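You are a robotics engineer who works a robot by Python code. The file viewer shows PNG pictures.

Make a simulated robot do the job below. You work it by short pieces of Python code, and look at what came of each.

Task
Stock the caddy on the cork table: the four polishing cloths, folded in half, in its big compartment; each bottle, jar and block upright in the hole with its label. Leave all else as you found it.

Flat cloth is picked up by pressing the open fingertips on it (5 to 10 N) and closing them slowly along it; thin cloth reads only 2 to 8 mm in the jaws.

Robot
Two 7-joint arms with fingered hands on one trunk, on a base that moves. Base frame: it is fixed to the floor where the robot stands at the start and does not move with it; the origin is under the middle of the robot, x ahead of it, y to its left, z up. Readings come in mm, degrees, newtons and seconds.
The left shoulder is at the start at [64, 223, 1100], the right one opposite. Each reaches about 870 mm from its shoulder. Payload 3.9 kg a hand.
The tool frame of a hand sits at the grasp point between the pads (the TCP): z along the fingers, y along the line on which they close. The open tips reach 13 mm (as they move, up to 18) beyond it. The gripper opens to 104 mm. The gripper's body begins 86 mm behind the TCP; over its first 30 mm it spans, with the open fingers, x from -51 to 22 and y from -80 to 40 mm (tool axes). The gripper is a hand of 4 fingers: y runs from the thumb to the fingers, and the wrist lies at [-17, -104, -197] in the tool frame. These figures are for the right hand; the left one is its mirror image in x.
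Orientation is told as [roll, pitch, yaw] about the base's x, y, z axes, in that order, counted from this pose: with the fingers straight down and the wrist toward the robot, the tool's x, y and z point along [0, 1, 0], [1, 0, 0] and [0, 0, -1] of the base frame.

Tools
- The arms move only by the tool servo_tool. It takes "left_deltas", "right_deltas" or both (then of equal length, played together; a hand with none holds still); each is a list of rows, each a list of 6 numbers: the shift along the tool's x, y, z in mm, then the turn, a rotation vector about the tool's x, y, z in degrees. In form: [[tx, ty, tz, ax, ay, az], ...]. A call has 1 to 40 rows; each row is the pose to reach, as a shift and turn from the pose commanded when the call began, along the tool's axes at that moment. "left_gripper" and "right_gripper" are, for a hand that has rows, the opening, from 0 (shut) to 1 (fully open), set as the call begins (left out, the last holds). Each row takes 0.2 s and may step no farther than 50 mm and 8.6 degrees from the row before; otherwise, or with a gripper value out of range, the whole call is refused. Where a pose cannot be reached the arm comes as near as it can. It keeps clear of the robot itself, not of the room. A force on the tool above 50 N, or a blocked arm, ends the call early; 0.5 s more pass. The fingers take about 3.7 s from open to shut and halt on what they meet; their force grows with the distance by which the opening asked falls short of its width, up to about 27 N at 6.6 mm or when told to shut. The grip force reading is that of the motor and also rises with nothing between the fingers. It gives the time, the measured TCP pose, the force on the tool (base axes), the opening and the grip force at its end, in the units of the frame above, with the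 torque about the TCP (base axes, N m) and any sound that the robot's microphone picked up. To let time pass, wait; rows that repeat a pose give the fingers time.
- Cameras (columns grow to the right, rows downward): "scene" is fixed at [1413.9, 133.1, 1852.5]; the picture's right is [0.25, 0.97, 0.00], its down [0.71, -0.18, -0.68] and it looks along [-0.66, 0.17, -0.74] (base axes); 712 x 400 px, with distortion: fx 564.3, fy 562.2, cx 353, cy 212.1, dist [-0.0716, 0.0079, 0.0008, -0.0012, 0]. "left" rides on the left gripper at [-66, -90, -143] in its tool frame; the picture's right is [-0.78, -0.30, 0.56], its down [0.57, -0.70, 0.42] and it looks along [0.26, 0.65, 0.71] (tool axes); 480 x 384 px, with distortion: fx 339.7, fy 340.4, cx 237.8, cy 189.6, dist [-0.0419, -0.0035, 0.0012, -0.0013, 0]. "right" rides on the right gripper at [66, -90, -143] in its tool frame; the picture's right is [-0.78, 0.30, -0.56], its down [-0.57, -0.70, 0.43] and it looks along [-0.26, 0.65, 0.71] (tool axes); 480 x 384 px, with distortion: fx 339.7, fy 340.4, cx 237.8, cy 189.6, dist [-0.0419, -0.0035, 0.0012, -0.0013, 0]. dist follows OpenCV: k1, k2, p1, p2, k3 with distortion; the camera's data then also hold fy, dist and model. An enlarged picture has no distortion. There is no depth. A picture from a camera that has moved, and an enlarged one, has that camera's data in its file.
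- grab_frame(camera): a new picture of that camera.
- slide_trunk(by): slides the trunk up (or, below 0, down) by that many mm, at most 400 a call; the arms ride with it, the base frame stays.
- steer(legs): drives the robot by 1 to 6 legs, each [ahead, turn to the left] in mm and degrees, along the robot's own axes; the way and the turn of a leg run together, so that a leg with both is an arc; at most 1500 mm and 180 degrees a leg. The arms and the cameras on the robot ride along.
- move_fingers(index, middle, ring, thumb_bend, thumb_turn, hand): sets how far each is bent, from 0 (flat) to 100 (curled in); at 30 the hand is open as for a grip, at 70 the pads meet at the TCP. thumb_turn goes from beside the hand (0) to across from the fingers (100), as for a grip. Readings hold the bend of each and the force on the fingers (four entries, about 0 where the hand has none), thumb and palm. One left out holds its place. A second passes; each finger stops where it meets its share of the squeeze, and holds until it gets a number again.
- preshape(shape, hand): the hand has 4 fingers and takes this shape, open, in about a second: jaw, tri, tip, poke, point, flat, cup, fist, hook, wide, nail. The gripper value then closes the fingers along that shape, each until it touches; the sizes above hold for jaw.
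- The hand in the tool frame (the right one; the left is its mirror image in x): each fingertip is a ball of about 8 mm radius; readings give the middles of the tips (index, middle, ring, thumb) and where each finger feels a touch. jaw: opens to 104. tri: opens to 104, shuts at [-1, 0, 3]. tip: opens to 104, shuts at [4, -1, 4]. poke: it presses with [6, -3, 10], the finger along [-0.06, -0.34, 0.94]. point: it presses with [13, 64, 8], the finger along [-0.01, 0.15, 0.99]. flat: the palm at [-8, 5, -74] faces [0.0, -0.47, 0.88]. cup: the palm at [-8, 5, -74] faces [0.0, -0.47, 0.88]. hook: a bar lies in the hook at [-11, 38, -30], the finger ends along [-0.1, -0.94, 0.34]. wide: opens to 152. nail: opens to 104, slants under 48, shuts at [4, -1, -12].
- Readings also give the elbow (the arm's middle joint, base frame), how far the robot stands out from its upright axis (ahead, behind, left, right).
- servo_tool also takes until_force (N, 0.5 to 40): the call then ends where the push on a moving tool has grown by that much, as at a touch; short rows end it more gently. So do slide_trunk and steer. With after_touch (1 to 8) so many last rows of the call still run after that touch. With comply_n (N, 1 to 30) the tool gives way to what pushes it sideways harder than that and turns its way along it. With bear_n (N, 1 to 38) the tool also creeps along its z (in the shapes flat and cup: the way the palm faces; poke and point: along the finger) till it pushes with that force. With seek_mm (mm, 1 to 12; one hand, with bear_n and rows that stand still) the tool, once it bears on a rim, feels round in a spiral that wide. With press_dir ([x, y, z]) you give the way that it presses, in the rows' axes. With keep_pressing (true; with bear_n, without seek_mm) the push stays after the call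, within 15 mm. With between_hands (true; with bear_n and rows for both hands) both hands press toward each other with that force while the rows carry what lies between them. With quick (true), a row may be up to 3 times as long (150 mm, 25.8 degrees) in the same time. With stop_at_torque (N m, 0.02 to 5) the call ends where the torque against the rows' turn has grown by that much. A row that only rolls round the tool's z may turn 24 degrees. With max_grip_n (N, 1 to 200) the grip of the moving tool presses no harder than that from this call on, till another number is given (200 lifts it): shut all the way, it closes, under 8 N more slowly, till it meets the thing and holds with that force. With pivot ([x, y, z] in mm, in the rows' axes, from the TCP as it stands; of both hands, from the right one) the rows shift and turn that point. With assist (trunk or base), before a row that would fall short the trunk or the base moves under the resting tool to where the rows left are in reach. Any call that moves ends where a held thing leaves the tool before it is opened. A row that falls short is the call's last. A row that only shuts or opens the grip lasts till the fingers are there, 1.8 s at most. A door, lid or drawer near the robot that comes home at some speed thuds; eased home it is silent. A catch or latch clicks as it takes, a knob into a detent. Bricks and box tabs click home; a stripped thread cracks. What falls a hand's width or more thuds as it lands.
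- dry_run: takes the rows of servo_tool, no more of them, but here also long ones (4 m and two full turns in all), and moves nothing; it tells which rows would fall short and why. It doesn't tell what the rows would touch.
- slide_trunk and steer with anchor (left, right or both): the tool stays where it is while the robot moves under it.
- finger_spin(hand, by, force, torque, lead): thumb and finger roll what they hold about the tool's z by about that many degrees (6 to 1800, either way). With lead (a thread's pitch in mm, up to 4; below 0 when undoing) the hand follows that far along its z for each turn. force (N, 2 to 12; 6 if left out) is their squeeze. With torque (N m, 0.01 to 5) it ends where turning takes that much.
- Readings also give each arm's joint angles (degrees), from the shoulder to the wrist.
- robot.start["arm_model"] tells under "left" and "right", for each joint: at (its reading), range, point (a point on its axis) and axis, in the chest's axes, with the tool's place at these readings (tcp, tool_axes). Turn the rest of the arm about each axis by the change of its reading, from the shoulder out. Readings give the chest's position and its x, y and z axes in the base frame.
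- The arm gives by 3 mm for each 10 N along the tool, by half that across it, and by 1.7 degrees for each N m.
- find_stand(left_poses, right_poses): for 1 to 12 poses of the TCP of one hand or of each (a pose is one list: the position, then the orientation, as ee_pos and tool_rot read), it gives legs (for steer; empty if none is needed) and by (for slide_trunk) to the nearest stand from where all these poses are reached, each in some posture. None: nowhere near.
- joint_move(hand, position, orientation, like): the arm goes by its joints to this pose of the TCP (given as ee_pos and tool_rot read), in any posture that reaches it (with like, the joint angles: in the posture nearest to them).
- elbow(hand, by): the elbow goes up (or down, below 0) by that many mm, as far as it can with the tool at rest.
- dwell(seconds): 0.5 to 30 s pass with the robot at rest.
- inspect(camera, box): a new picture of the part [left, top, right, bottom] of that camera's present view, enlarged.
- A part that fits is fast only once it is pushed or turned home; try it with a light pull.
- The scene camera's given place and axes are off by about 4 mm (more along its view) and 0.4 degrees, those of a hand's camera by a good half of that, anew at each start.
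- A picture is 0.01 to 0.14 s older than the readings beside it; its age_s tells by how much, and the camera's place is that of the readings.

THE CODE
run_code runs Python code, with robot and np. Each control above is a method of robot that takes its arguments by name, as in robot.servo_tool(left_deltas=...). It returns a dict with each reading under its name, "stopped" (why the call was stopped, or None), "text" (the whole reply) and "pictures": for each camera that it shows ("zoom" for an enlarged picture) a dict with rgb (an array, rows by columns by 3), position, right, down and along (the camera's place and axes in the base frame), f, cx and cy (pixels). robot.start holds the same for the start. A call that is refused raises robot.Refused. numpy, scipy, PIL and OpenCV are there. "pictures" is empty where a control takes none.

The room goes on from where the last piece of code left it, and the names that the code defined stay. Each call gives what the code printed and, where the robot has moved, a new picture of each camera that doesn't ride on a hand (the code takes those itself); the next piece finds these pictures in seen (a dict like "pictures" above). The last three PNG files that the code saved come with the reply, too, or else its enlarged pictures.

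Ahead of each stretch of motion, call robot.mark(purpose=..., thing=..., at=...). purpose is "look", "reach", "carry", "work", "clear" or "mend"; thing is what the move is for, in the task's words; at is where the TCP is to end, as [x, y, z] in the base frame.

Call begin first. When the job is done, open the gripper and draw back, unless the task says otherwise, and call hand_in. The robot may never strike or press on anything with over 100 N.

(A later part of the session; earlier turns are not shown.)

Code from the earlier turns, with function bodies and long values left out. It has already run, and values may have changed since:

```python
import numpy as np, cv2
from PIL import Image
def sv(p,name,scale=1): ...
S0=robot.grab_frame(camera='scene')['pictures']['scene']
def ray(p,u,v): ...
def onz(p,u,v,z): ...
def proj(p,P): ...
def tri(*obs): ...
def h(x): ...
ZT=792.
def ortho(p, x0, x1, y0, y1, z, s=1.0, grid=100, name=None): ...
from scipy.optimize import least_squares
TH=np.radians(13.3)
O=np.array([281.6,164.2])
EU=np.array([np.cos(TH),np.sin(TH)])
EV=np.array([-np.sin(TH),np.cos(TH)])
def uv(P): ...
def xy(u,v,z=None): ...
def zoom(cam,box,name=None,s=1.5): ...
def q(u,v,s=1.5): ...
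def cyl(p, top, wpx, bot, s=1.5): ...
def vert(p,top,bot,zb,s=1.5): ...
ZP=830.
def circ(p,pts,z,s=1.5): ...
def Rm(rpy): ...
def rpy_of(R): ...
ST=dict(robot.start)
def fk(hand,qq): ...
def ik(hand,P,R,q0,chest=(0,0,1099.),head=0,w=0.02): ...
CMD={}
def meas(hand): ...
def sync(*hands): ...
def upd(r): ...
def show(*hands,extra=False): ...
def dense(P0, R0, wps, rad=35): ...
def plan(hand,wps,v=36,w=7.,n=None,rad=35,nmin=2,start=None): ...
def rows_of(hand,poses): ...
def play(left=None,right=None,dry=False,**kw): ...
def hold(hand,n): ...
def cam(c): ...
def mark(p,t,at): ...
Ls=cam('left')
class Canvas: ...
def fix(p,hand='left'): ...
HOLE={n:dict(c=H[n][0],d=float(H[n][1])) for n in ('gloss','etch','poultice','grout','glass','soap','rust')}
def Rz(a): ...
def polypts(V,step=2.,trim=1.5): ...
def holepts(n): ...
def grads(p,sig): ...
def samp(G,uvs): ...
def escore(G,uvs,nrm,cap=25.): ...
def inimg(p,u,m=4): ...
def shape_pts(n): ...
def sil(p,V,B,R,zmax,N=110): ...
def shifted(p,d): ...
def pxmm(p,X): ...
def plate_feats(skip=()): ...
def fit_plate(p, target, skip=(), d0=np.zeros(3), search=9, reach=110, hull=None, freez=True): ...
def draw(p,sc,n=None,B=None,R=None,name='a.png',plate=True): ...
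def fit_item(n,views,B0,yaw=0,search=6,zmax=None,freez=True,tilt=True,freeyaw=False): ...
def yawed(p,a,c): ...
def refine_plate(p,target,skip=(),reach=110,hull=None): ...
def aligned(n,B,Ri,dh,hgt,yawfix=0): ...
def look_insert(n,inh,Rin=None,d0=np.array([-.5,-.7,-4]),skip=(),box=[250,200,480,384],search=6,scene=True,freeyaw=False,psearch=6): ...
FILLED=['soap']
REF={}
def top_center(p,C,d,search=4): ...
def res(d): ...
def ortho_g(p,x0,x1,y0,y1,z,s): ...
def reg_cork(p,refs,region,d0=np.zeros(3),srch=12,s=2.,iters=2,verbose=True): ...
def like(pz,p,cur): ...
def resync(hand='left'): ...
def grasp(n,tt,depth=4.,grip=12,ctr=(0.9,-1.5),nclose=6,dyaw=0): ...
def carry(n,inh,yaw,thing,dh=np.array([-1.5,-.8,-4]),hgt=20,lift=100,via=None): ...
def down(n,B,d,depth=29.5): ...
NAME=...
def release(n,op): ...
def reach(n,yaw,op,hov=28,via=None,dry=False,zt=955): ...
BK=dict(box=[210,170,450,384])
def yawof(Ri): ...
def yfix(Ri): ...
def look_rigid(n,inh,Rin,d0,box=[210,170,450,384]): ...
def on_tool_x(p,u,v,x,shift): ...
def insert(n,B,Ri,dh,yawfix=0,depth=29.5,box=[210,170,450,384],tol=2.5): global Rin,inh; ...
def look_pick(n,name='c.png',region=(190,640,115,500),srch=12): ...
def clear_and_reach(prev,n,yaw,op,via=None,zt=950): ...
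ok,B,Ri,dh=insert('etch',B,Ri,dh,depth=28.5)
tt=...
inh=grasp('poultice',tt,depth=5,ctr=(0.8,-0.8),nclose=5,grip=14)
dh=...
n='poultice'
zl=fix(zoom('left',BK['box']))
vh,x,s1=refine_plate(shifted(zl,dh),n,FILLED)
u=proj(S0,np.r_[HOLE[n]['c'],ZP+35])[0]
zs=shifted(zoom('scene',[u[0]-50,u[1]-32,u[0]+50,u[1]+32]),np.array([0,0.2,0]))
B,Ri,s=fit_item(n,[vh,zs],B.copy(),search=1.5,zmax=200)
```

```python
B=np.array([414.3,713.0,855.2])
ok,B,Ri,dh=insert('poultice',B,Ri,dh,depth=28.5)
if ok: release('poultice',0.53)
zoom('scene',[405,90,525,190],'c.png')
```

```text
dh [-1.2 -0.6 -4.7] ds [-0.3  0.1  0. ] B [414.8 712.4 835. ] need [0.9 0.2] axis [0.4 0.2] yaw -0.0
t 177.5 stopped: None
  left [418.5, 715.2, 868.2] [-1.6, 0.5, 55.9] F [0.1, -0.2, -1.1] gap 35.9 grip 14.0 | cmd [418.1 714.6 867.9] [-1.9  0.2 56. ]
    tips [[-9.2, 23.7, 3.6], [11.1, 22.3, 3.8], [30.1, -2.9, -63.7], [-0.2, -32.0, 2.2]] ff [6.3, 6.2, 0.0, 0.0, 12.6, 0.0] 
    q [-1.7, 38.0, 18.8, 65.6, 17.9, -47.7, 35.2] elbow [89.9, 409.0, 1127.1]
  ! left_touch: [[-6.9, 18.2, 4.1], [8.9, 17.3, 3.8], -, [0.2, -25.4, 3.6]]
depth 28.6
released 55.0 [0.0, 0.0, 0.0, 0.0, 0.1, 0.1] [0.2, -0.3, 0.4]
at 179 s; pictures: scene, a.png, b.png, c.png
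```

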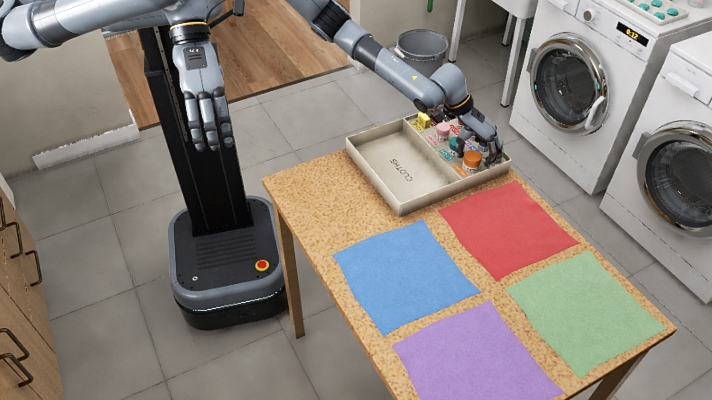

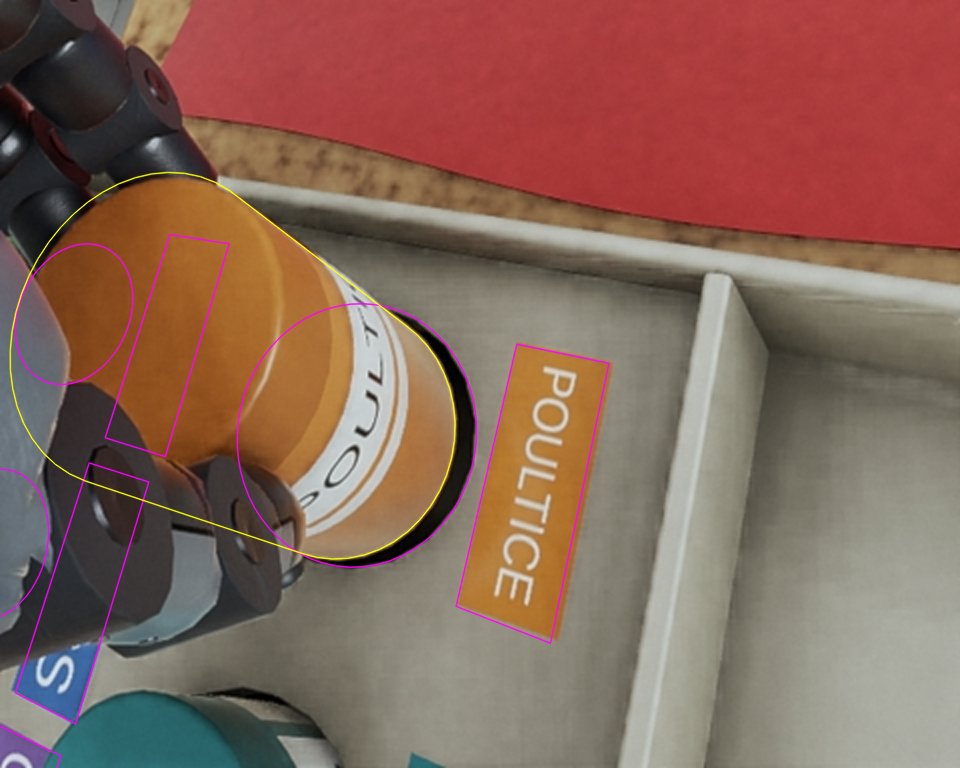

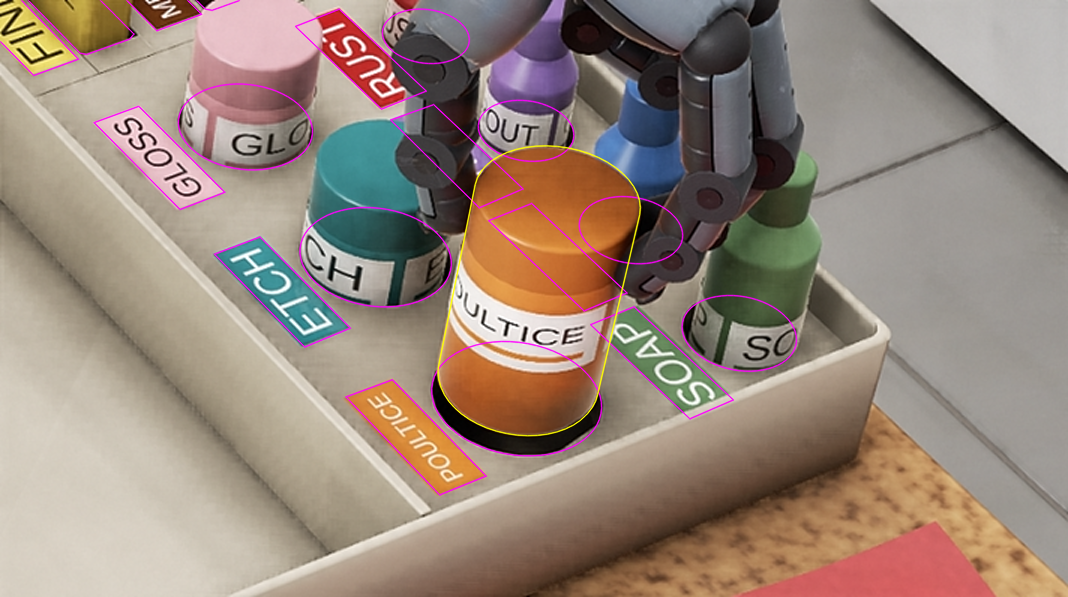

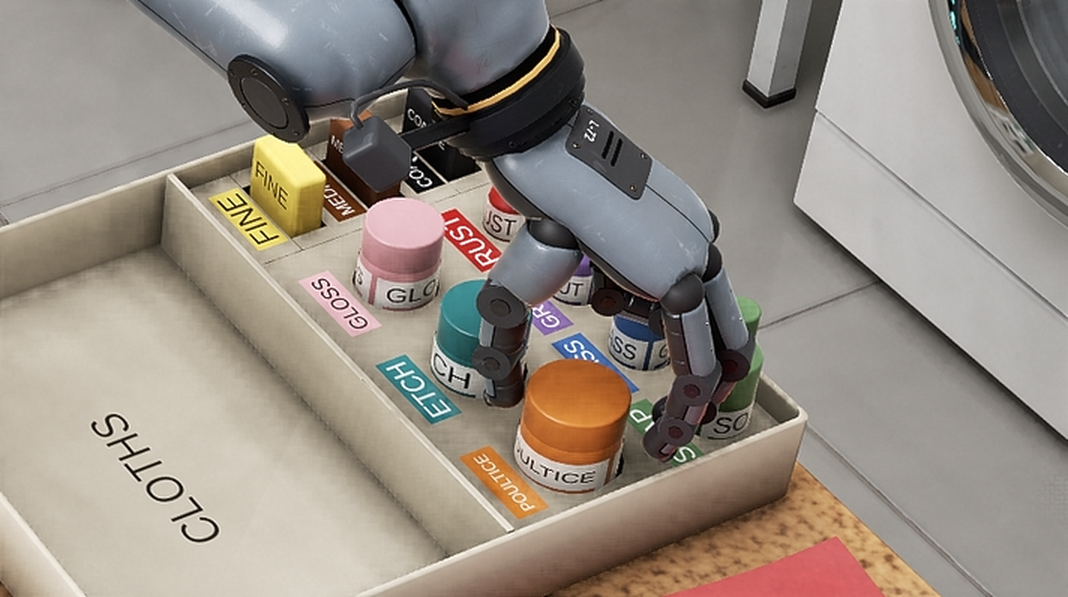

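```python
import itertools
qL=np.array([-10,35,-20,110,10,-70,30.]); pL,RL,ptsL=fk('left',qL); M=np.diag([1,-1,1.])
best=[]
for s in itertools.product((1,-1),repeat=7):
    p,R,pts=fk('right',qL*np.array(s)); best.append((np.linalg.norm(p-M@pL)+300*np.linalg.norm(R[:,1:]-M@RL[:,1:])+np.linalg.norm(pts[3]-M@ptsL[3]),s))
best.sort(); print(best[:2]); SG=np.array(best[0][1])
for P in ([400,130,1030],[380,88,805],[683,88,805]):
  for cz in (1200,1280,1349):
    x,e,el=ik('left',P,Rm([0,0,0]),[0,45,-20,110,30,-60,20],(0,0,cz)); print(P,cz,x.round(0),e,el)
print(robot.find_stand(left_poses=[list(xy(363,180,805))+[0,0,103.3],list(xy(361,483,805))+[0,0,103.3],list(xy(65,340,820))+[0,0,104]],right_poses=[list(xy(543,180,805))+[0,0,103.3],list(xy(541,483,805))+[0,0,103.3],list(xy(240,340,820))+[0,0,104]])['text'])
for n,k in (('blue','blue'),('red','red'),('green','green'),('purple','purple')): pass
```

```text
[(np.float64(0.8251282442139012), (1, 1, 1, 1, 1, 1, 1)), (np.float64(190.44685128796058), (1, 1, 1, 1, -1, 1, 1))]
[400, 130, 1030] 1200 [   3.  -22.  -29.  142.  -37. -114.   -1.] 0.6 [110.1 100.4 939.4]
[400, 130, 1030] 1280 [  -9.   -1.  -34.  143.  -23. -101.   18.] 0.0 [ 49.3 203.3 990.8]
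[400, 130, 1030] 1349 [ -7.  31. -40. 141.  -8. -89.  47.] 0.0 [  55.2  357.6 1092. ]
[380, 88, 805] 1200 [-13.  25. -48. 129. -21. -78.  50.] 0.0 [ 17.5 324.2 932.4]
[380, 88, 805] 1280 [-17.  22. -47. 116. -26. -64.  53.] 0.0 [  -3.4  308.1 1011.4]
[380, 88, 805] 1349 [-18.  18. -45. 102. -30. -52.  56.] 0.0 [  -6.9  288.2 1075.8]
[683, 88, 805] 1200 [ 35.  15. -36.  74.   8. -65.  43.] 0.0 [267.  259.6 983. ]
[683, 88, 805] 1280 [ 34.  11. -38.  59.   4. -52.  45.] 0.0 [ 261.8  238.  1056.1]
[683, 88, 805] 1349 [ 38.   5. -42.  38.   2. -37.  51.] 0.0 [ 273.4  205.4 1134.7]
legs: [[0.0, 20.6], [640.8, 0.0], [0.0, 69.4]]
by: 0.0
at 179 s; pictures: scene
```

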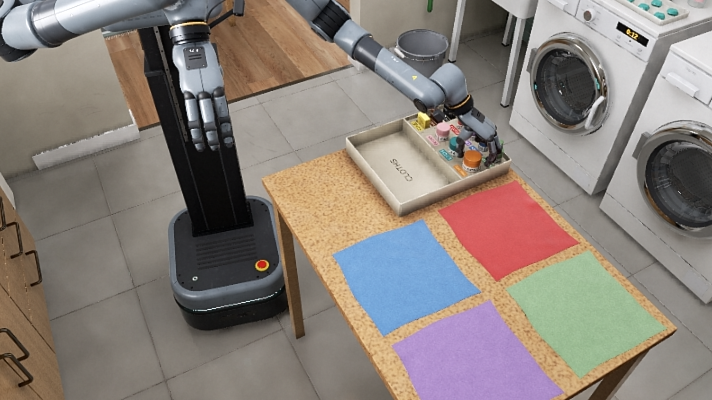

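```python
P0,R0=CMD['left']
ps=plan('left',[([P0[0],P0[1],975],None),([420,120,965],[0,0,0])],rad=60,w=8); print(len(ps),play(left=ps,dry=True)[:200])
mark('clear',NAME['poultice'],[420,120,965]); play(left=ps); resync(); show()
REF['caddy2']=zoom('scene',[400,90,525,190],'a.png')
```

```text
23 every row is in reach
left fingertips at the last pose, as now bent (base frame): [[455.0, 110.0, 962.0], [455.0, 131.0, 962.0], [413.0, 150.0, 1021.0], [383.0, 120.0, 963.0]]
t 183.9 stopped: None
  left [419.4, 120.3, 965.7] [0.1, 0.0, -0.1] F [0.3, -0.1, 0.1] gap 55.0 grip 0.2 | cmd [420. 120. 965.] [ 0.  0. -0.]
    tips [[-10.0, 35.4, 3.6], [11.2, 34.7, 3.9], [29.8, -7.1, -54.0], [-0.5, -36.6, 3.1]] ff [0.1, 0.0, 0.0, 0.0, 0.1, 0.1] 
    q [-12.7, 19.9, -38.1, 128.2, -15.4, -77.0, 39.5] elbow [24.0, 303.0, 1074.0]
at 184 s; pictures: scene, a.png
```

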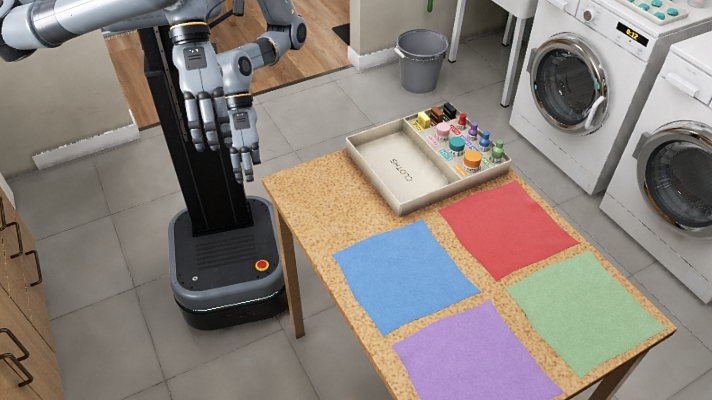

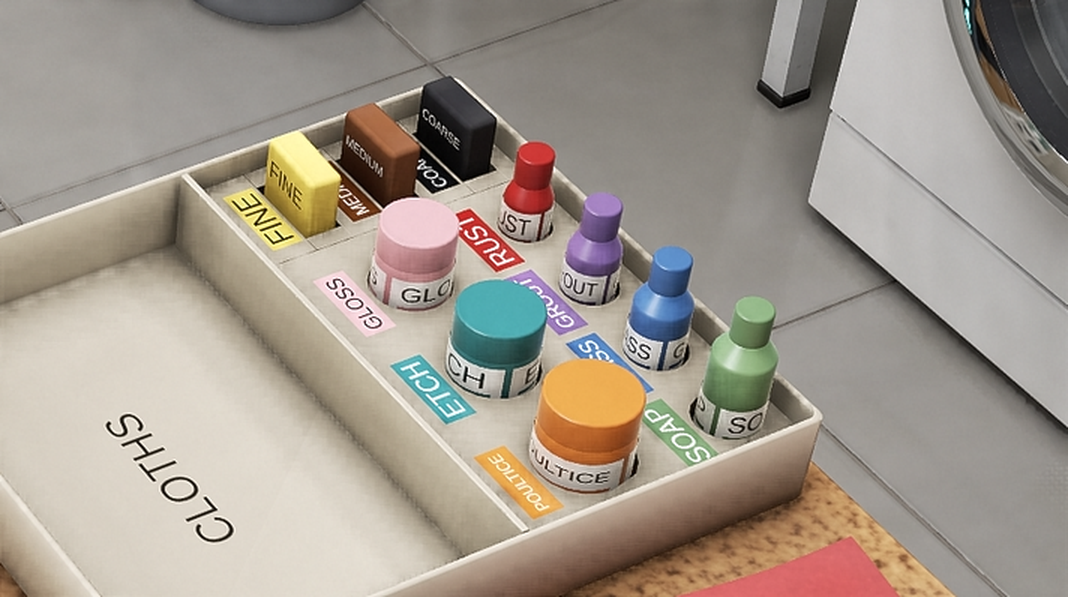

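```python
TAB=[zoom('scene',[x,y,x+150,y+84]) for x,y in [(260,145),(300,205),(410,175),(410,240),(520,215),(340,280),(440,310),(535,290)]]
mark('reach','polishing cloths',[420,-120,965])
try:
    upd(robot.joint_move(hand='right',position=[420,-120,965],orientation=[0,0,0],like=ST['left_joint angles'])); sync(); show('left','right')
except robot.Refused as e: print('refused',e)
```

```text
t 188.2 stopped: None
  left [419.7, 120.5, 965.9] [0.0, 0.0, -0.1] F [0.5, -0.2, 0.2] gap 55.0 grip 0.2 | cmd [419.7 120.5 965.9] [ 0.   0.  -0.1]
    tips [[-10.0, 35.4, 3.6], [11.2, 34.7, 3.9], [29.8, -7.1, -54.0], [-0.5, -36.6, 3.1]] ff [0.0, 0.1, 0.0, 0.1, 0.0, 0.1] 
    q [-12.7, 19.9, -38.0, 128.2, -15.3, -77.0, 39.5] elbow [25.0, 303.0, 1074.1]
  right [419.5, -120.5, 965.0] [-0.1, -0.1, -0.1] F [-0.1, -0.1, -0.6] gap 103.8 grip 0.0 | cmd [ 419.5 -120.5  965. ] [-0.1 -0.1 -0.1]
    tips [[11.7, 59.0, 3.0], [-11.1, 59.9, 3.5], [-35.0, 60.5, 0.1], [0.1, -59.5, 0.6]] ff [0.0, 0.1, 0.0, 0.0, 0.0, 0.0] 
    q [-13.3, 18.8, -37.8, 128.0, -16.0, -76.8, 38.8] elbow [21.9, -298.0, 1072.8]
at 188 s; pictures: scene, 260_zoom.png, 261_zoom.png, 262_zoom.png
```

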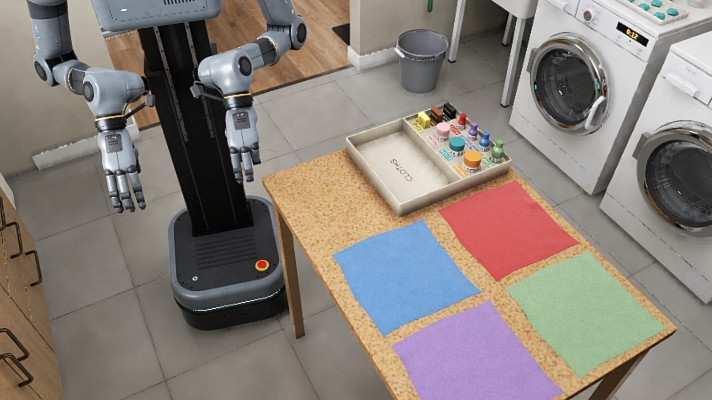

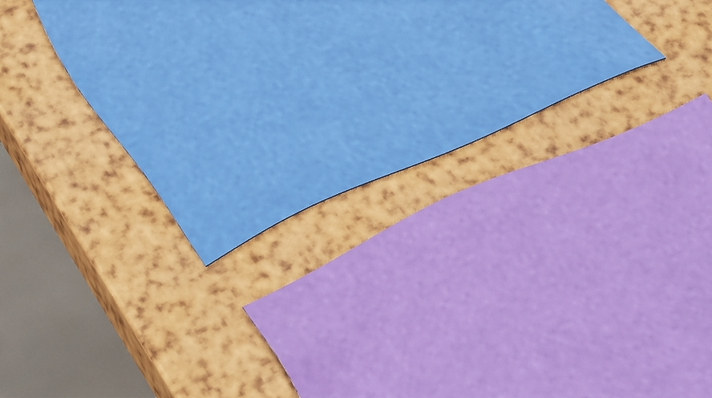

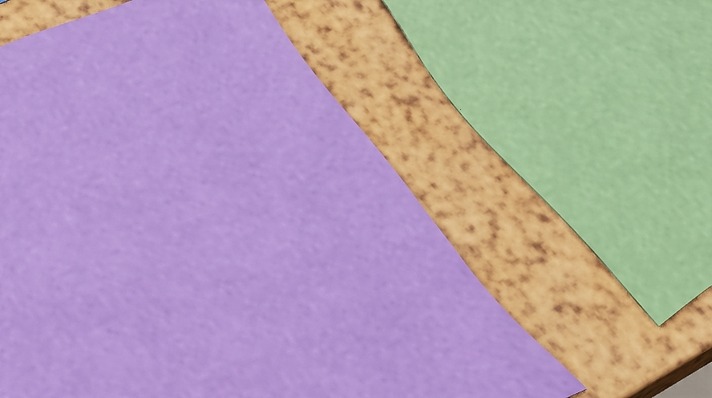

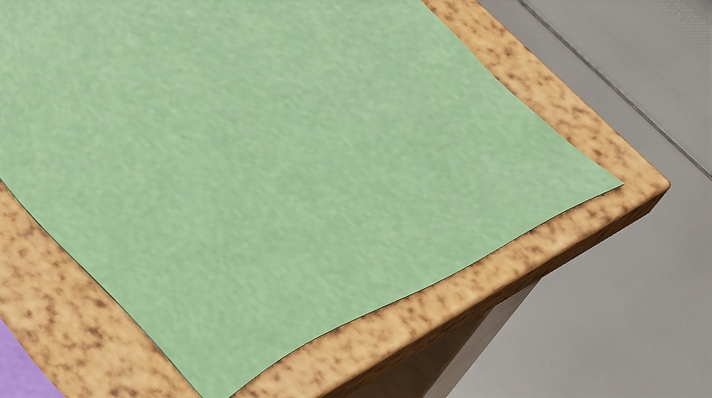

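```python
YV=np.degrees(TH)+90
def pair(u,v,z,s=85,th=0,a=0,yw=0,rl=0):
    # both TCP poses; centre (u,v), line turned by a from u; th = forward lean of the fingers
    c=xy(u,v,z); Rw=Rz(YV+a); out=[]
    for sg in (1,-1): out.append((c+Rw@np.array([0,sg*s,0]),Rw@Rz(-sg*yw)@Rm([-sg*rl,-th,0])))
    return out
def hyp(poses,stand):
    ua,va,hd,cz=stand; cp=np.array(ST['chest position']); h0=ST['robot x, y, heading'][2]; Rr=Rz(h0-(YV+hd)); c=xy(ua,va,cz)
    return [[(cp+Rr@(P-c),Rr@R) for P,R in pr] for pr in poses]
def dry2(prs,full=False):
    t=play(left=[p[0] for p in prs],right=[p[1] for p in prs],dry=True)
    return ' | '.join(l[:170] for l in t.split('\n') if 'fingertips' not in l)
for s in (95,90,85,80,75,70): print(s,dry2(hyp([pair(450,180,805,s)],(450,-240,0,1349))))
def place_keys(s): return [pair(152,425,960,s),pair(152,425,895,s),pair(152,335,820,s,20),pair(152,300,900,s,20)]
for st in [(400,-200,0,1349),(400,-200,0,1280),(350,-200,0,1300),(350,-180,0,1300),(320,-180,0,1300),(400,-200,15,1280),(400,-180,20,1300)]:
    print(st); 
    for n,ks in dict(blue=[pair(453,180,900,88),pair(453,180,805,88),pair(453,180,960,88)],red=[pair(451,483,900,88),pair(451,483,805,88)],caddy=place_keys(88)).items(): print('   ',n,dry2(hyp(ks,st)))
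```

```text
95 every row is in reach
90 every row is in reach
85 every row is in reach
80 every row is in reach
75 every row is in reach
70 every row is in reach
(400, -200, 0, 1349)
    blue every row is in reach
    red every row is in reach
    caddy every row is in reach
(400, -200, 0, 1280)
    blue every row is in reach
    red every row is in reach
    caddy every row is in reach
(350, -200, 0, 1300)
    blue every row is in reach
    red every row is in reach
    caddy every row is in reach
(350, -180, 0, 1300)
    blue right hand would fall short: row 3 (row 3: the arm would meet the robot's body; short by 5.0 mm and 0.0 degrees; another posture of the arm reaches the last pose; with as
    red every row is in reach
    caddy every row is in reach
(320, -180, 0, 1300)
    blue right hand would fall short: row 3 (row 3: the arm would meet the robot's body; short by 13.0 mm and 0.0 degrees; another posture of the arm reaches the last pose; with a
    red every row is in reach
    caddy every row is in reach
(400, -200, 15, 1280)
    blue right hand would fall short: row 3 (row 3: the arm would meet the robot's body; short by 44.0 mm and 0.0 degrees; the last pose is in reach with the trunk moved by 50.0 m
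    red left hand would fall short: row 2 (row 2: the arm is stretched; short by 12.0 mm and 0.0 degrees; the last pose is in reach with the trunk moved by -150.0 mm; with assist
    caddy every row is in reach
(400, -180, 20, 1300)
    blue right hand would fall short: row 3 (row 3: joint 4 at its end (1 is at the shoulder); short by 49.0 mm and 0.0 degrees; the last pose is in reach with the trunk moved by 
    red left hand would fall short: row 2 (row 2: the arm would meet the robot's body; short by 50.0 mm and 0.0 degrees; the last pose is in reach with the trunk moved by -200.0 
    caddy every row is in reach
at 188 s; pictures: scene
```

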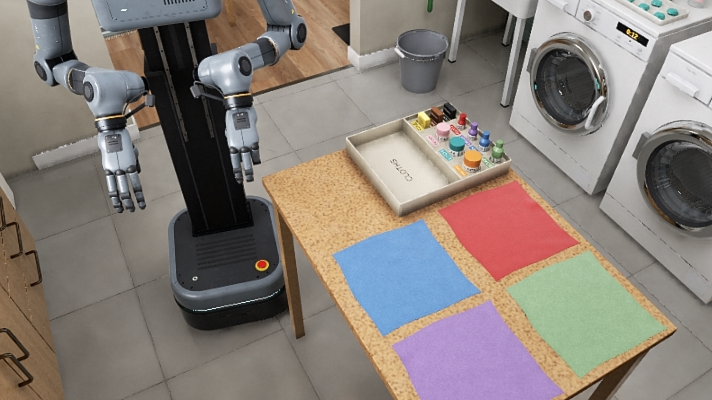

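```python
def ok2(ks,st):
    t=dry2(hyp(ks,st)); return 'ok' if t.startswith('every') else '/'.join(x.split('hand')[0].strip()+x.split('(row')[1][:70].split('; an')[0] for x in t.split(' | ') if '(row' in x)
KS=dict(purple=[pair(731,183,930,88),pair(731,183,805,88),pair(731,183,950,88)],green=[pair(727,485,900,88),pair(727,485,805,88),pair(727,485,950,88)],caddy=place_keys(88),blue=[pair(453,180,900,88),pair(453,180,805,88),pair(453,180,960,88)],red=[pair(451,483,900,88),pair(451,483,805,88)])
for st in [(440,-200,0,1300),(440,-200,0,1250),(440,-200,-15,1300),(440,-200,-25,1300),(440,-130,0,1250),(440,-130,-15,1250),(440,-130,-25,1250),(470,-150,-10,1250),(470,-150,5,1250),(470,-110,-10,1250)]:
    print(st)
    for n,ks in KS.items(): print('   ',n,ok2(ks,st))
```

```text
(440, -200, 0, 1300)
    purple ok
    green left 1: the arm would meet the robot's body; short by 40.0 mm and 0.0 degr
    caddy ok
    blue ok
    red ok
(440, -200, 0, 1250)
    purple ok
    green left 1: the arm is stretched; short by 23.0 mm and 0.0 degrees; the last p
    caddy ok
    blue ok
    red ok
(440, -200, -15, 1300)
    purple ok
    green left 2: the arm is stretched; short by 30.0 mm and 0.0 degrees/right 2: the arm is stretched; short by 22.0 mm and 0.0 degrees
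    caddy right 1: the arm would meet the robot's body; short by 74.0 mm and 3.0 degr
    blue ok
    red ok
(440, -200, -25, 1300)
    purple ok
    green right 1: the arm is stretched; short by 9.0 mm and 1.0 degrees
    caddy right 1: the arm would meet the robot's body; short by 143.0 mm and 6.0 deg
    blue left 3: the arm would meet the robot's body; short by 24.0 mm and 0.0 degr
    red right 2: the arm would meet the robot's body; short by 94.0 mm and 0.0 degr
(440, -130, 0, 1250)
    purple left 1: the arm would meet the other arm; short by 121.0 mm and 0.0 degree/right 1: the arm would meet the robot's body; short by 137.0 mm and 0.0 deg
    green left 2: the arm would meet the robot's body; short by 18.0 mm and 0.0 degr
    caddy ok
    blue left 1: the arm would meet the robot's body; short by 10.0 mm and 0.0 degr/right 1: the arm would meet the robot's body; short by 22.0 mm and 0.0 degr
    red ok
(440, -130, -15, 1250)
    purple ok
    green ok
    caddy right 1: the arm would meet the robot's body; short by 12.0 mm and 0.0 degr
    blue left 1: the arm would meet the robot's body; short by 51.0 mm and 5.0 degr/right 3: the arm would meet the robot's body; short by 19.0 mm and 0.0 degr
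    red ok
(440, -130, -25, 1250)
    purple ok
    green ok
    caddy right 1: the arm would meet the robot's body; short by 74.0 mm and 3.0 degr
    blue left 1: the arm would meet the robot's body; short by 82.0 mm and 10.0 deg
    red ok
(470, -150, -10, 1250)
    purple right 3: the arm would meet the robot's body; short by 12.0 mm and 0.0 degr
    green ok
    caddy right 1: the arm would meet the robot's body; short by 32.0 mm and 1.0 degr
    blue left 1: the arm would meet the robot's body; short by 31.0 mm and 2.0 degr
    red ok
(470, -150, 5, 1250)
    purple left 1: the arm would meet the other arm; short by 123.0 mm and 1.0 degree/right 1: the arm would meet the robot's body; short by 145.0 mm and 2.0 deg
    green left 2: the arm would meet the robot's body; short by 48.0 mm and 0.0 degr
    caddy ok
    blue left 3: the arm would meet the robot's body; short by 58.0 mm and 0.0 degr/right 3: the arm would meet the robot's body; short by 59.0 mm and 0.0 degr
    red ok
(470, -110, -10, 1250)
    purple left 1: the arm would meet the other arm; short by 57.0 mm and 2.0 degrees/right 1: the arm would meet the robot's body; short by 67.0 mm and 4.0 degr
    green ok
    caddy right 2: the arm would meet the robot's body; short by 65.0 mm and 0.0 degr
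    blue left 1: the arm would meet the robot's body; short by 63.0 mm and 3.0 degr/right 1: the arm would meet the robot's body; short by 10.0 mm and 1.0 degr
    red ok
at 188 s; pictures: scene
```

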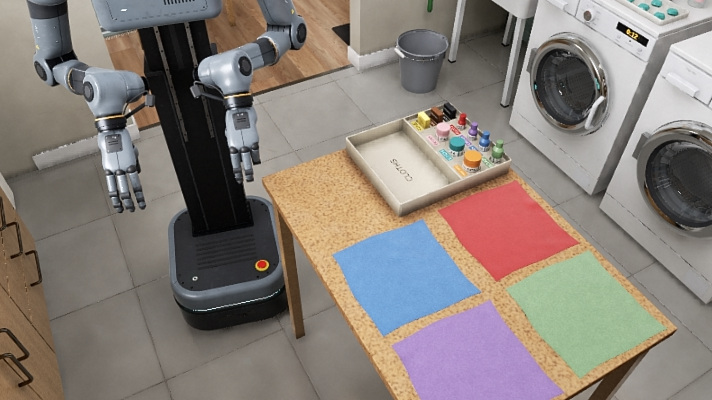

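```python
def sim(legs,start=None):
    x,y,hd=start or ST['robot x, y, heading']; out=[]
    for L,a in legs:
        for i in range(60):
            hm=np.radians(hd+a/120); x+=L/60*np.cos(hm); y+=L/60*np.sin(hm); hd+=a/60; out.append((x,y,hd))
    return np.array(out)
def clear(path):
    res={}
    for n,(pt,r) in dict(leg1=(xy(35,40),35),leg2=(xy(830,40),35),basket=(xy(800,-300),0),basket2=(xy(800,-480),0)).items():
        d=[]
        for x,y,hd in path:
            l=np.abs(Rz(-hd)[:2,:2]@(pt-[x,y]))-[240-70,210-70]; d.append(np.linalg.norm(np.maximum(l,0))-70-r)
        res[n]=round(min(d))
    U=uv(path[:,:2]); res['cab']=round(U[:,1].min()-300+770); res['col']=round(min(np.hypot(min(u,0),min(v,0)) for u,v in U)-110); return res
goal=np.r_[xy(435,-200),YV]
for a0,L0_ in ((-20,0),(-24,100),(-28,150),(-22,60)):
  for last in (0,40):
    f=lambda x:sim([[L0_,a0],[x[0],0],[x[1],goal[2]+0.1-a0]]+([[last,0]] if last else []))[-1][:2]-goal[:2]
    s=least_squares(f,[400,400]); legs=[[L0_,a0],[round(s.x[0]),0],[round(s.x[1]),round(goal[2]+0.1-a0,1)]]+([[last,0]] if last else []); print(legs,clear(sim(legs)))
```

```text
[[0, -20], [506, 0], [448, np.float64(123.4)]] {'leg1': 46, 'leg2': 157, 'basket': 125, 'basket2': 181, 'cab': 62, 'col': 90}
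[[0, -20], [546, 0], [402, np.float64(123.4)], [40, 0]] {'leg1': 46, 'leg2': 160, 'basket': 117, 'basket2': 164, 'cab': 44, 'col': 90}
[[100, -24], [386, 0], [482, np.float64(127.4)]] {'leg1': 23, 'leg2': 157, 'basket': 126, 'basket2': 181, 'cab': 53, 'col': 90}
[[100, -24], [426, 0], [438, np.float64(127.4)], [40, 0]] {'leg1': 23, 'leg2': 160, 'basket': 119, 'basket2': 164, 'cab': 33, 'col': 90}
[[150, -28], [314, 0], [522, np.float64(131.4)]] {'leg1': 18, 'leg2': 157, 'basket': 126, 'basket2': 180, 'cab': 42, 'col': 90}
[[150, -28], [354, 0], [481, np.float64(131.4)], [40, 0]] {'leg1': 18, 'leg2': 159, 'basket': 119, 'basket2': 164, 'cab': 20, 'col': 90}
[[60, -22], [437, 0], [464, np.float64(125.4)]] {'leg1': 31, 'leg2': 157, 'basket': 125, 'basket2': 180, 'cab': 58, 'col': 90}
[[60, -22], [477, 0], [419, np.float64(125.4)], [40, 0]] {'leg1': 31, 'leg2': 159, 'basket': 117, 'basket2': 163, 'cab': 39, 'col': 90}
at 188 s; pictures: none, as the robot has not moved
```

```python
mark('reach','polishing cloths',xy(435,220,965))
upd(robot.steer(legs=[[0,-20],[506,0],[448,123.4]])); sync(); show('left','right')
print(ST['robot x, y, heading'],uv(ST['robot x, y, heading'][:2]),ST['robot x, y, heading'][2]-YV,ST['chest position'])
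Lf=fix(cam('left')); Rf=cam('right'); sv(Lf,'a.png',2); sv(Rf,'b.png',2)
```

```text
t 197.2 stopped: None
  left [552.7, 449.2, 965.0] [0.0, 0.0, 102.2] F [-0.1, 0.4, 0.2] gap 55.0 grip 0.1 | cmd [552.7 449.2 965. ] [  0.    0.  102.2]
    tips [[-10.0, 35.4, 3.6], [11.2, 34.7, 3.9], [29.8, -7.1, -54.0], [-0.5, -36.6, 3.1]] ff [0.0, 0.0, 0.0, 0.0, 0.0, 0.0] 
    q [-12.7, 19.8, -38.0, 128.1, -15.2, -77.0, 39.5] elbow [458.0, 23.0, 1074.0]
  right [787.9, 500.2, 964.4] [-0.1, 0.1, 102.6] F [0.1, -0.5, -0.2] gap 103.8 grip 0.1 | cmd [787.9 500.2 964.4] [ -0.1   0.1 102.6]
    tips [[11.7, 59.0, 3.0], [-11.1, 59.9, 3.5], [-35.0, 60.5, 0.1], [0.1, -59.5, 0.6]] ff [0.1, 0.0, 0.0, 0.1, 0.1, 0.0] 
    q [-13.2, 18.9, -37.7, 127.9, -15.6, -76.7, 38.4] elbow [1047.1, 149.1, 1073.1]
  ! cut short: leg 3
[759.7, 63.8, 102.2] [ 442.2 -207.7] -1.0999999999999943 [759.7, 64.9, 1349.7]
at 197 s; pictures: scene, a.png, b.png
```

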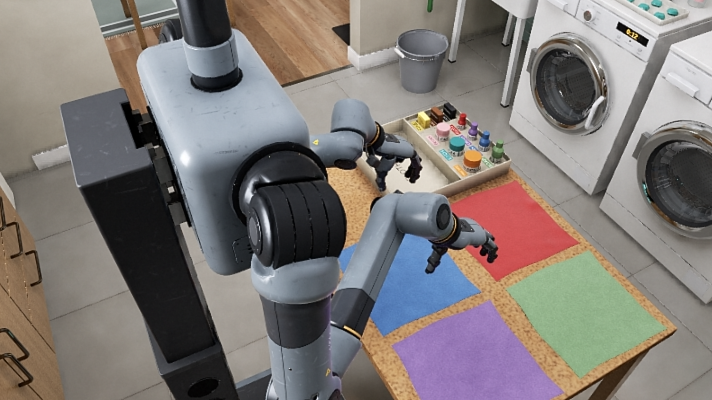

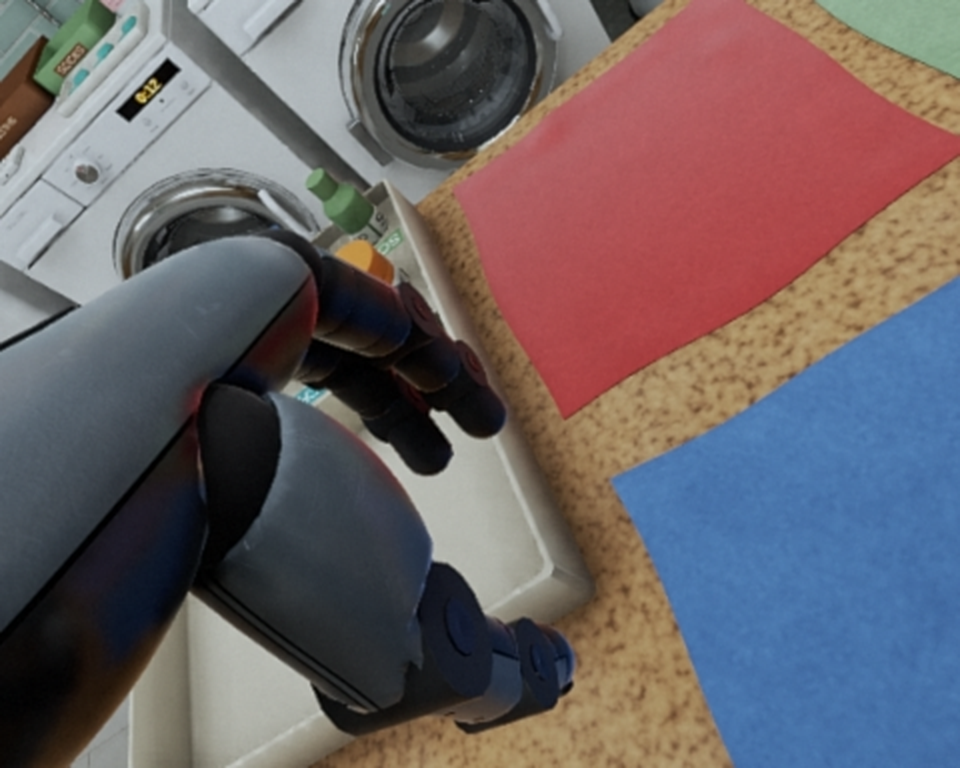

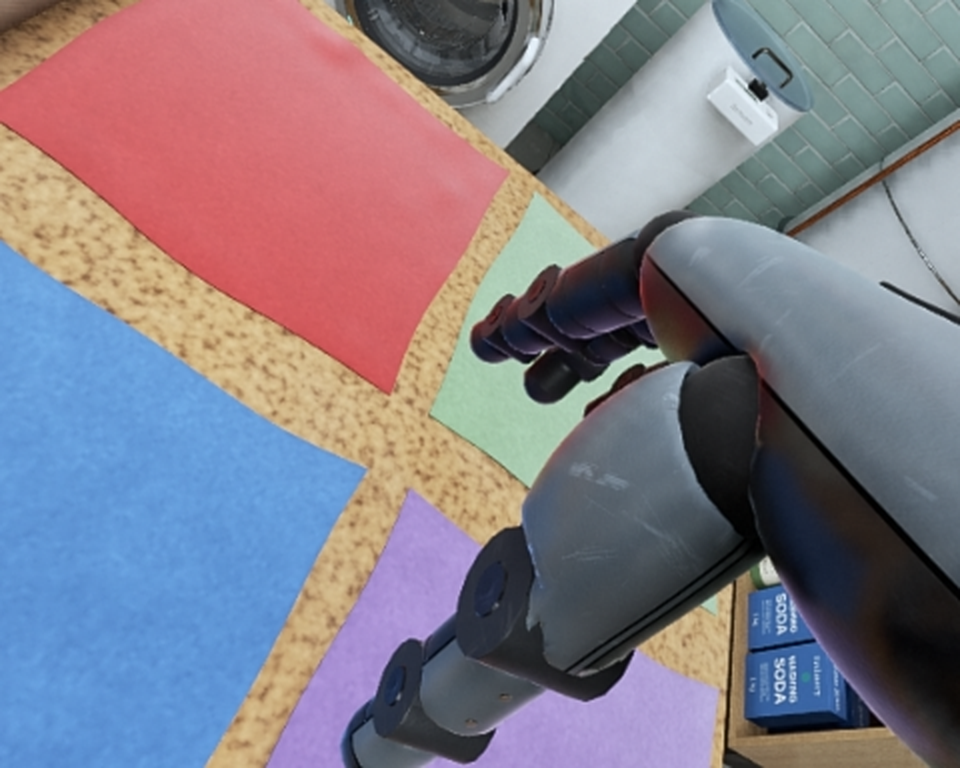

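```python
print([l for l in ST['text'].split('\n') if not l.startswith(('left_','right_'))])
vL,ttL=reg_cork(Lf,TAB,(400,900,250,900),srch=18); vR,ttR=reg_cork(Rf,TAB,(450,1000,250,950),srch=18)
for P in (xy(365,180,ZT),xy(540,180,ZT)): print(P,ttL(P)-P,ttR(P)-P)
```

```text
['t: 197.2', 'trunk travel left (down, up): [-803.0, 137.0]', 'robot x, y, heading: [759.7, 63.8, 102.2]', 'stands out: [500.0, 240.0, 370.0, 370.0]', 'chest position: [759.7, 64.9, 1349.7]', 'chest axes: [[-0.2129, 0.9771, -0.0007], [-0.9771, -0.2129, 0.0], [-0.0002, 0.0007, 1.0]]', 'cut short: leg 3']
matches 152 x [-0.63, 2.7, 1.51, 0.64, -0.94, 1.08] rms 0.05
matches 103 x [0.01, 1.98, -3.22, -0.17, -0.05, 0.14] rms 0.04
[595.4 423.3 792. ] [-3.8 -5.4 -1.3] [-0.2 -0.7  3.4]
[765.7 463.6 792. ] [-3.1 -8.7 -4.5] [-0.1 -1.1  3.4]
at 197 s; pictures: none, as the robot has not moved
```

```python
def ortho_uv(p,u0,u1,v0,v1,z,s=2.,grid=0,name=None):
    us=np.arange(u0,u1,1/s); vs=np.arange(v1,v0,-1/s); U,V=np.meshgrid(us,vs)
    P=np.concatenate([O+U[...,None]*EU+V[...,None]*EV,np.full(U.shape+(1,),z)],-1).reshape(-1,3)
    m=proj(p,P); d=P-p['position']; zc=d@p['along']; m[(zc<20)|(zc<0.45*np.linalg.norm(d,axis=1))]=-100; m=m.reshape(U.shape+(2,)).astype(np.float32)
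    im=cv2.remap(np.ascontiguousarray(np.asarray(p['rgb']).astype(np.uint8)),m[...,0],m[...,1],cv2.INTER_CUBIC)
    if grid:
        ov=im.copy()
        for u in np.arange(np.ceil(u0/grid)*grid,u1,grid): c=int((u-u0)*s); cv2.line(ov,(c,0),(c,im.shape[0]),(255,255,255),1)
        for v in np.arange(np.ceil(v0/grid)*grid,v1,grid): r=int((v1-v)*s); cv2.line(ov,(0,r),(im.shape[1],r),(255,255,255),1)
        im=cv2.addWeighted(ov,.3,im,.7,0)
        for u in np.arange(np.ceil(u0/grid)*grid,u1,grid): cv2.putText(im,'%d'%u,(int((u-u0)*s)+2,12),0,.4,(255,255,0),1)
        for v in np.arange(np.ceil(v0/grid)*grid,v1,grid): cv2.putText(im,'%d'%v,(2,int((v1-v)*s)-2),0,.4,(255,255,0),1)
    if name: Image.fromarray(im).save(name)
    return im
HUE=dict(blue=(98,115),red=(172,184),green=(40,70),purple=(125,148))
def cmask(im,n):
    hsv=cv2.cvtColor(cv2.GaussianBlur(im,(0,0),1),cv2.COLOR_RGB2HSV).astype(int); a,b=HUE[n]; hh=hsv[...,0]+(180*(hsv[...,0]<10) if n=='red' else 0)
    return ((hh>=a)&(hh<=b)&(hsv[...,1]>(35 if n in('green','purple') else 80))).astype(np.uint8)
CL={}
for n,(uc,vc) in dict(blue=(453,180),red=(451,483),green=(727,485),purple=(731,183)).items():
    im=ortho_uv(REF[n],uc-150,uc+150,vc-150,vc+150,ZT+1); m=cmask(im,n); k,lab,st,_=cv2.connectedComponentsWithStats(m); m=lab==1+np.argmax(st[1:,4])
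    out=[]
    for du in (-115,-90,-45,0,45,90,115):
        r=np.where(m[:,int((du+150)*2)])[0]; out.append((du,round(vc+150-r.max()/2),round(vc+150-r.min()/2),round(vc+150-(r.max()+r.min())/4,1)))
    c=np.where(m[300])[0]; print(n,'u mid row',uc-150+c.min()/2,uc-150+c.max()/2,out)
im=ortho_uv(Ls,560,900,20,350,ZT+1,2,50,'a.png')
zs=zoom('scene',[560,260,690,380]); v_,t_=reg_cork(zs,TAB,(700,1100,600,1000),srch=6); print('table shift seen by scene',t_(xy(850,600,ZT))-xy(850,600,ZT))
```

```text
blue u mid row 323.0 578.0 [(-115, 53, 304, np.float64(178.5)), (-90, 54, 300, np.float64(177.0)), (-45, 48, 298, np.float64(173.0)), (0, 44, 298, np.float64(171.2)), (45, 47, 296, np.float64(171.8)), (90, 50, 298, np.float64(174.0)), (115, 50, 302, np.float64(176.0))]
red u mid row 319.0 574.5 [(-115, 355, 608, np.float64(481.5)), (-90, 355, 604, np.float64(479.8)), (-45, 350, 602, np.float64(476.2)), (0, 346, 602, np.float64(474.2)), (45, 350, 600, np.float64(475.0)), (90, 353, 602, np.float64(477.5)), (115, 353, 606, np.float64(479.2))]
green u mid row 596.5 851.5 [(-115, 359, 611, np.float64(485.0)), (-90, 360, 608, np.float64(483.5)), (-45, 355, 604, np.float64(479.5)), (0, 350, 606, np.float64(477.8)), (45, 354, 604, np.float64(478.8)), (90, 356, 606, np.float64(481.0)), (115, 357, 608, np.float64(482.8))]
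purple u mid row 600.5 813.5 [(-115, 56, 308, np.float64(182.0)), (-90, 56, 304, np.float64(180.5)), (-45, 52, 302, np.float64(176.5)), (0, 47, 302, np.float64(174.8)), (45, 110, 301, np.float64(205.8)), (90, 197, 302, np.float64(249.2)), (115, 245, 306, np.float64(275.2))]
matches 53 x [-0.19, 0.48, 0.18, -0.02, -0.01, -0.0] rms 0.01
table shift seen by scene [-0.  -0.1  0.2]
at 197 s; pictures: a.png
```

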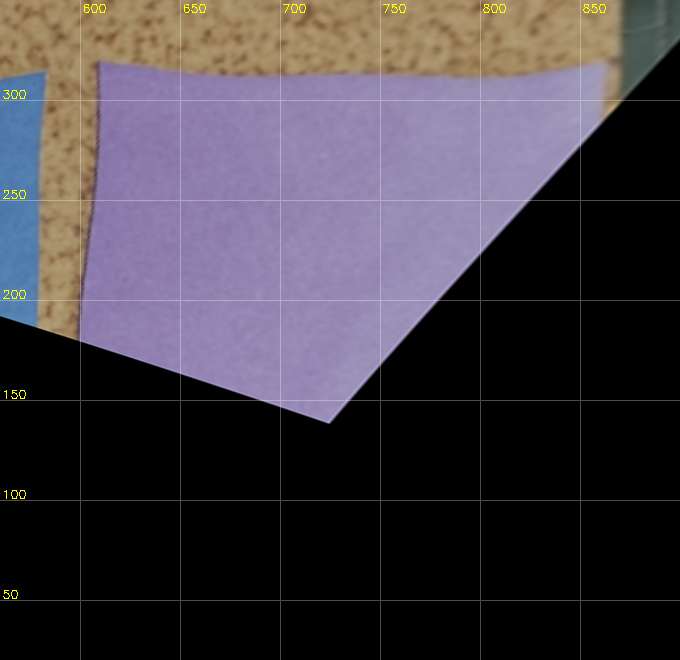

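```python
OFS={'left':np.array([-3.8,-5.4,-1.3]),'right':np.array([-0.1,-1.1,3.4])}
def tp(pr): return [(pr[0][0]+OFS['left'],pr[0][1]),(pr[1][0]+OFS['right'],pr[1][1])]
def plan2(prs,v=36,w=7.,rad=35,n=None,nmin=2):
    N=n or max(len(plan(hd,[p[i] for p in prs],v=v,w=w,rad=rad,nmin=nmin)) for i,hd in enumerate(('left','right')))
    return [plan(hd,[p[i] for p in prs],v=v,w=w,rad=rad,n=N) for i,hd in enumerate(('left','right'))]
def play2(LR,**kw):
    g=kw.pop('g',None)
    if g is not None: kw['left_gripper']=g; kw['right_gripper']=g
    r=play(left=LR[0],right=LR[1],**kw)
    return r
def chk(LR):
    t=play2(LR,dry=True); ok=t.startswith('every row')
    if not ok: print(' | '.join(l[:260] for l in t.split('\n') if 'fingertips' not in l))
    return ok
def hold2(n): return [hold('left',n),hold('right',n)]
def both(): show('left','right')
S_=92
mark('reach','blue polishing cloth',xy(451.5,177,ZT+13))
upd(robot.preshape(shape='tri',hand='right'))
upd(robot.slide_trunk(by=-50)); sync()
LR=plan2([tp(pair(451.5,177,ZT+13+22,S_,a=-0.9))],v=16)
if chk(LR): play2(LR,g=0.46,max_grip_n=200); both()
Lf=fix(cam('left')); Rf=cam('right'); sv(Lf,'a.png',2); sv(Rf,'b.png',2)
```

```text
t 201.8 stopped: None
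  left [587.3, 415.1, 825.9] [0.0, -0.1, 102.5] F [-0.2, 0.1, 0.3] gap 47.2 grip 0.2 | cmd [586.6 415.2 825.7] [  0.    0.  102.4]
    tips [[-10.0, 32.6, 3.7], [10.3, 32.2, 3.8], [29.8, -7.1, -54.0], [-0.3, -32.1, 2.7]] ff [0.0, 0.0, 0.0, 0.0, 0.0, 0.1] 
    q [-20.3, 18.8, -43.9, 116.4, -26.7, -62.2, 48.3] elbow [477.0, -15.8, 1031.0]
  right [770.0, 458.3, 829.6] [-0.1, 0.0, 102.6] F [0.0, -0.4, -0.3] gap 47.1 grip 0.0 | cmd [770.  459.  830.4] [  0.    0.  102.4]
    tips [[10.1, 32.1, 3.5], [-11.3, 32.3, 3.8], [-30.4, -7.1, -54.2], [0.1, -32.7, 3.4]] ff [0.0, 0.0, 0.0, 0.1, 0.1, 0.1] 
    q [-20.1, 18.1, -43.3, 116.8, -25.9, -62.6, 46.5] elbow [1046.8, 110.0, 1029.9]
at 202 s; pictures: scene, a.png, b.png
```

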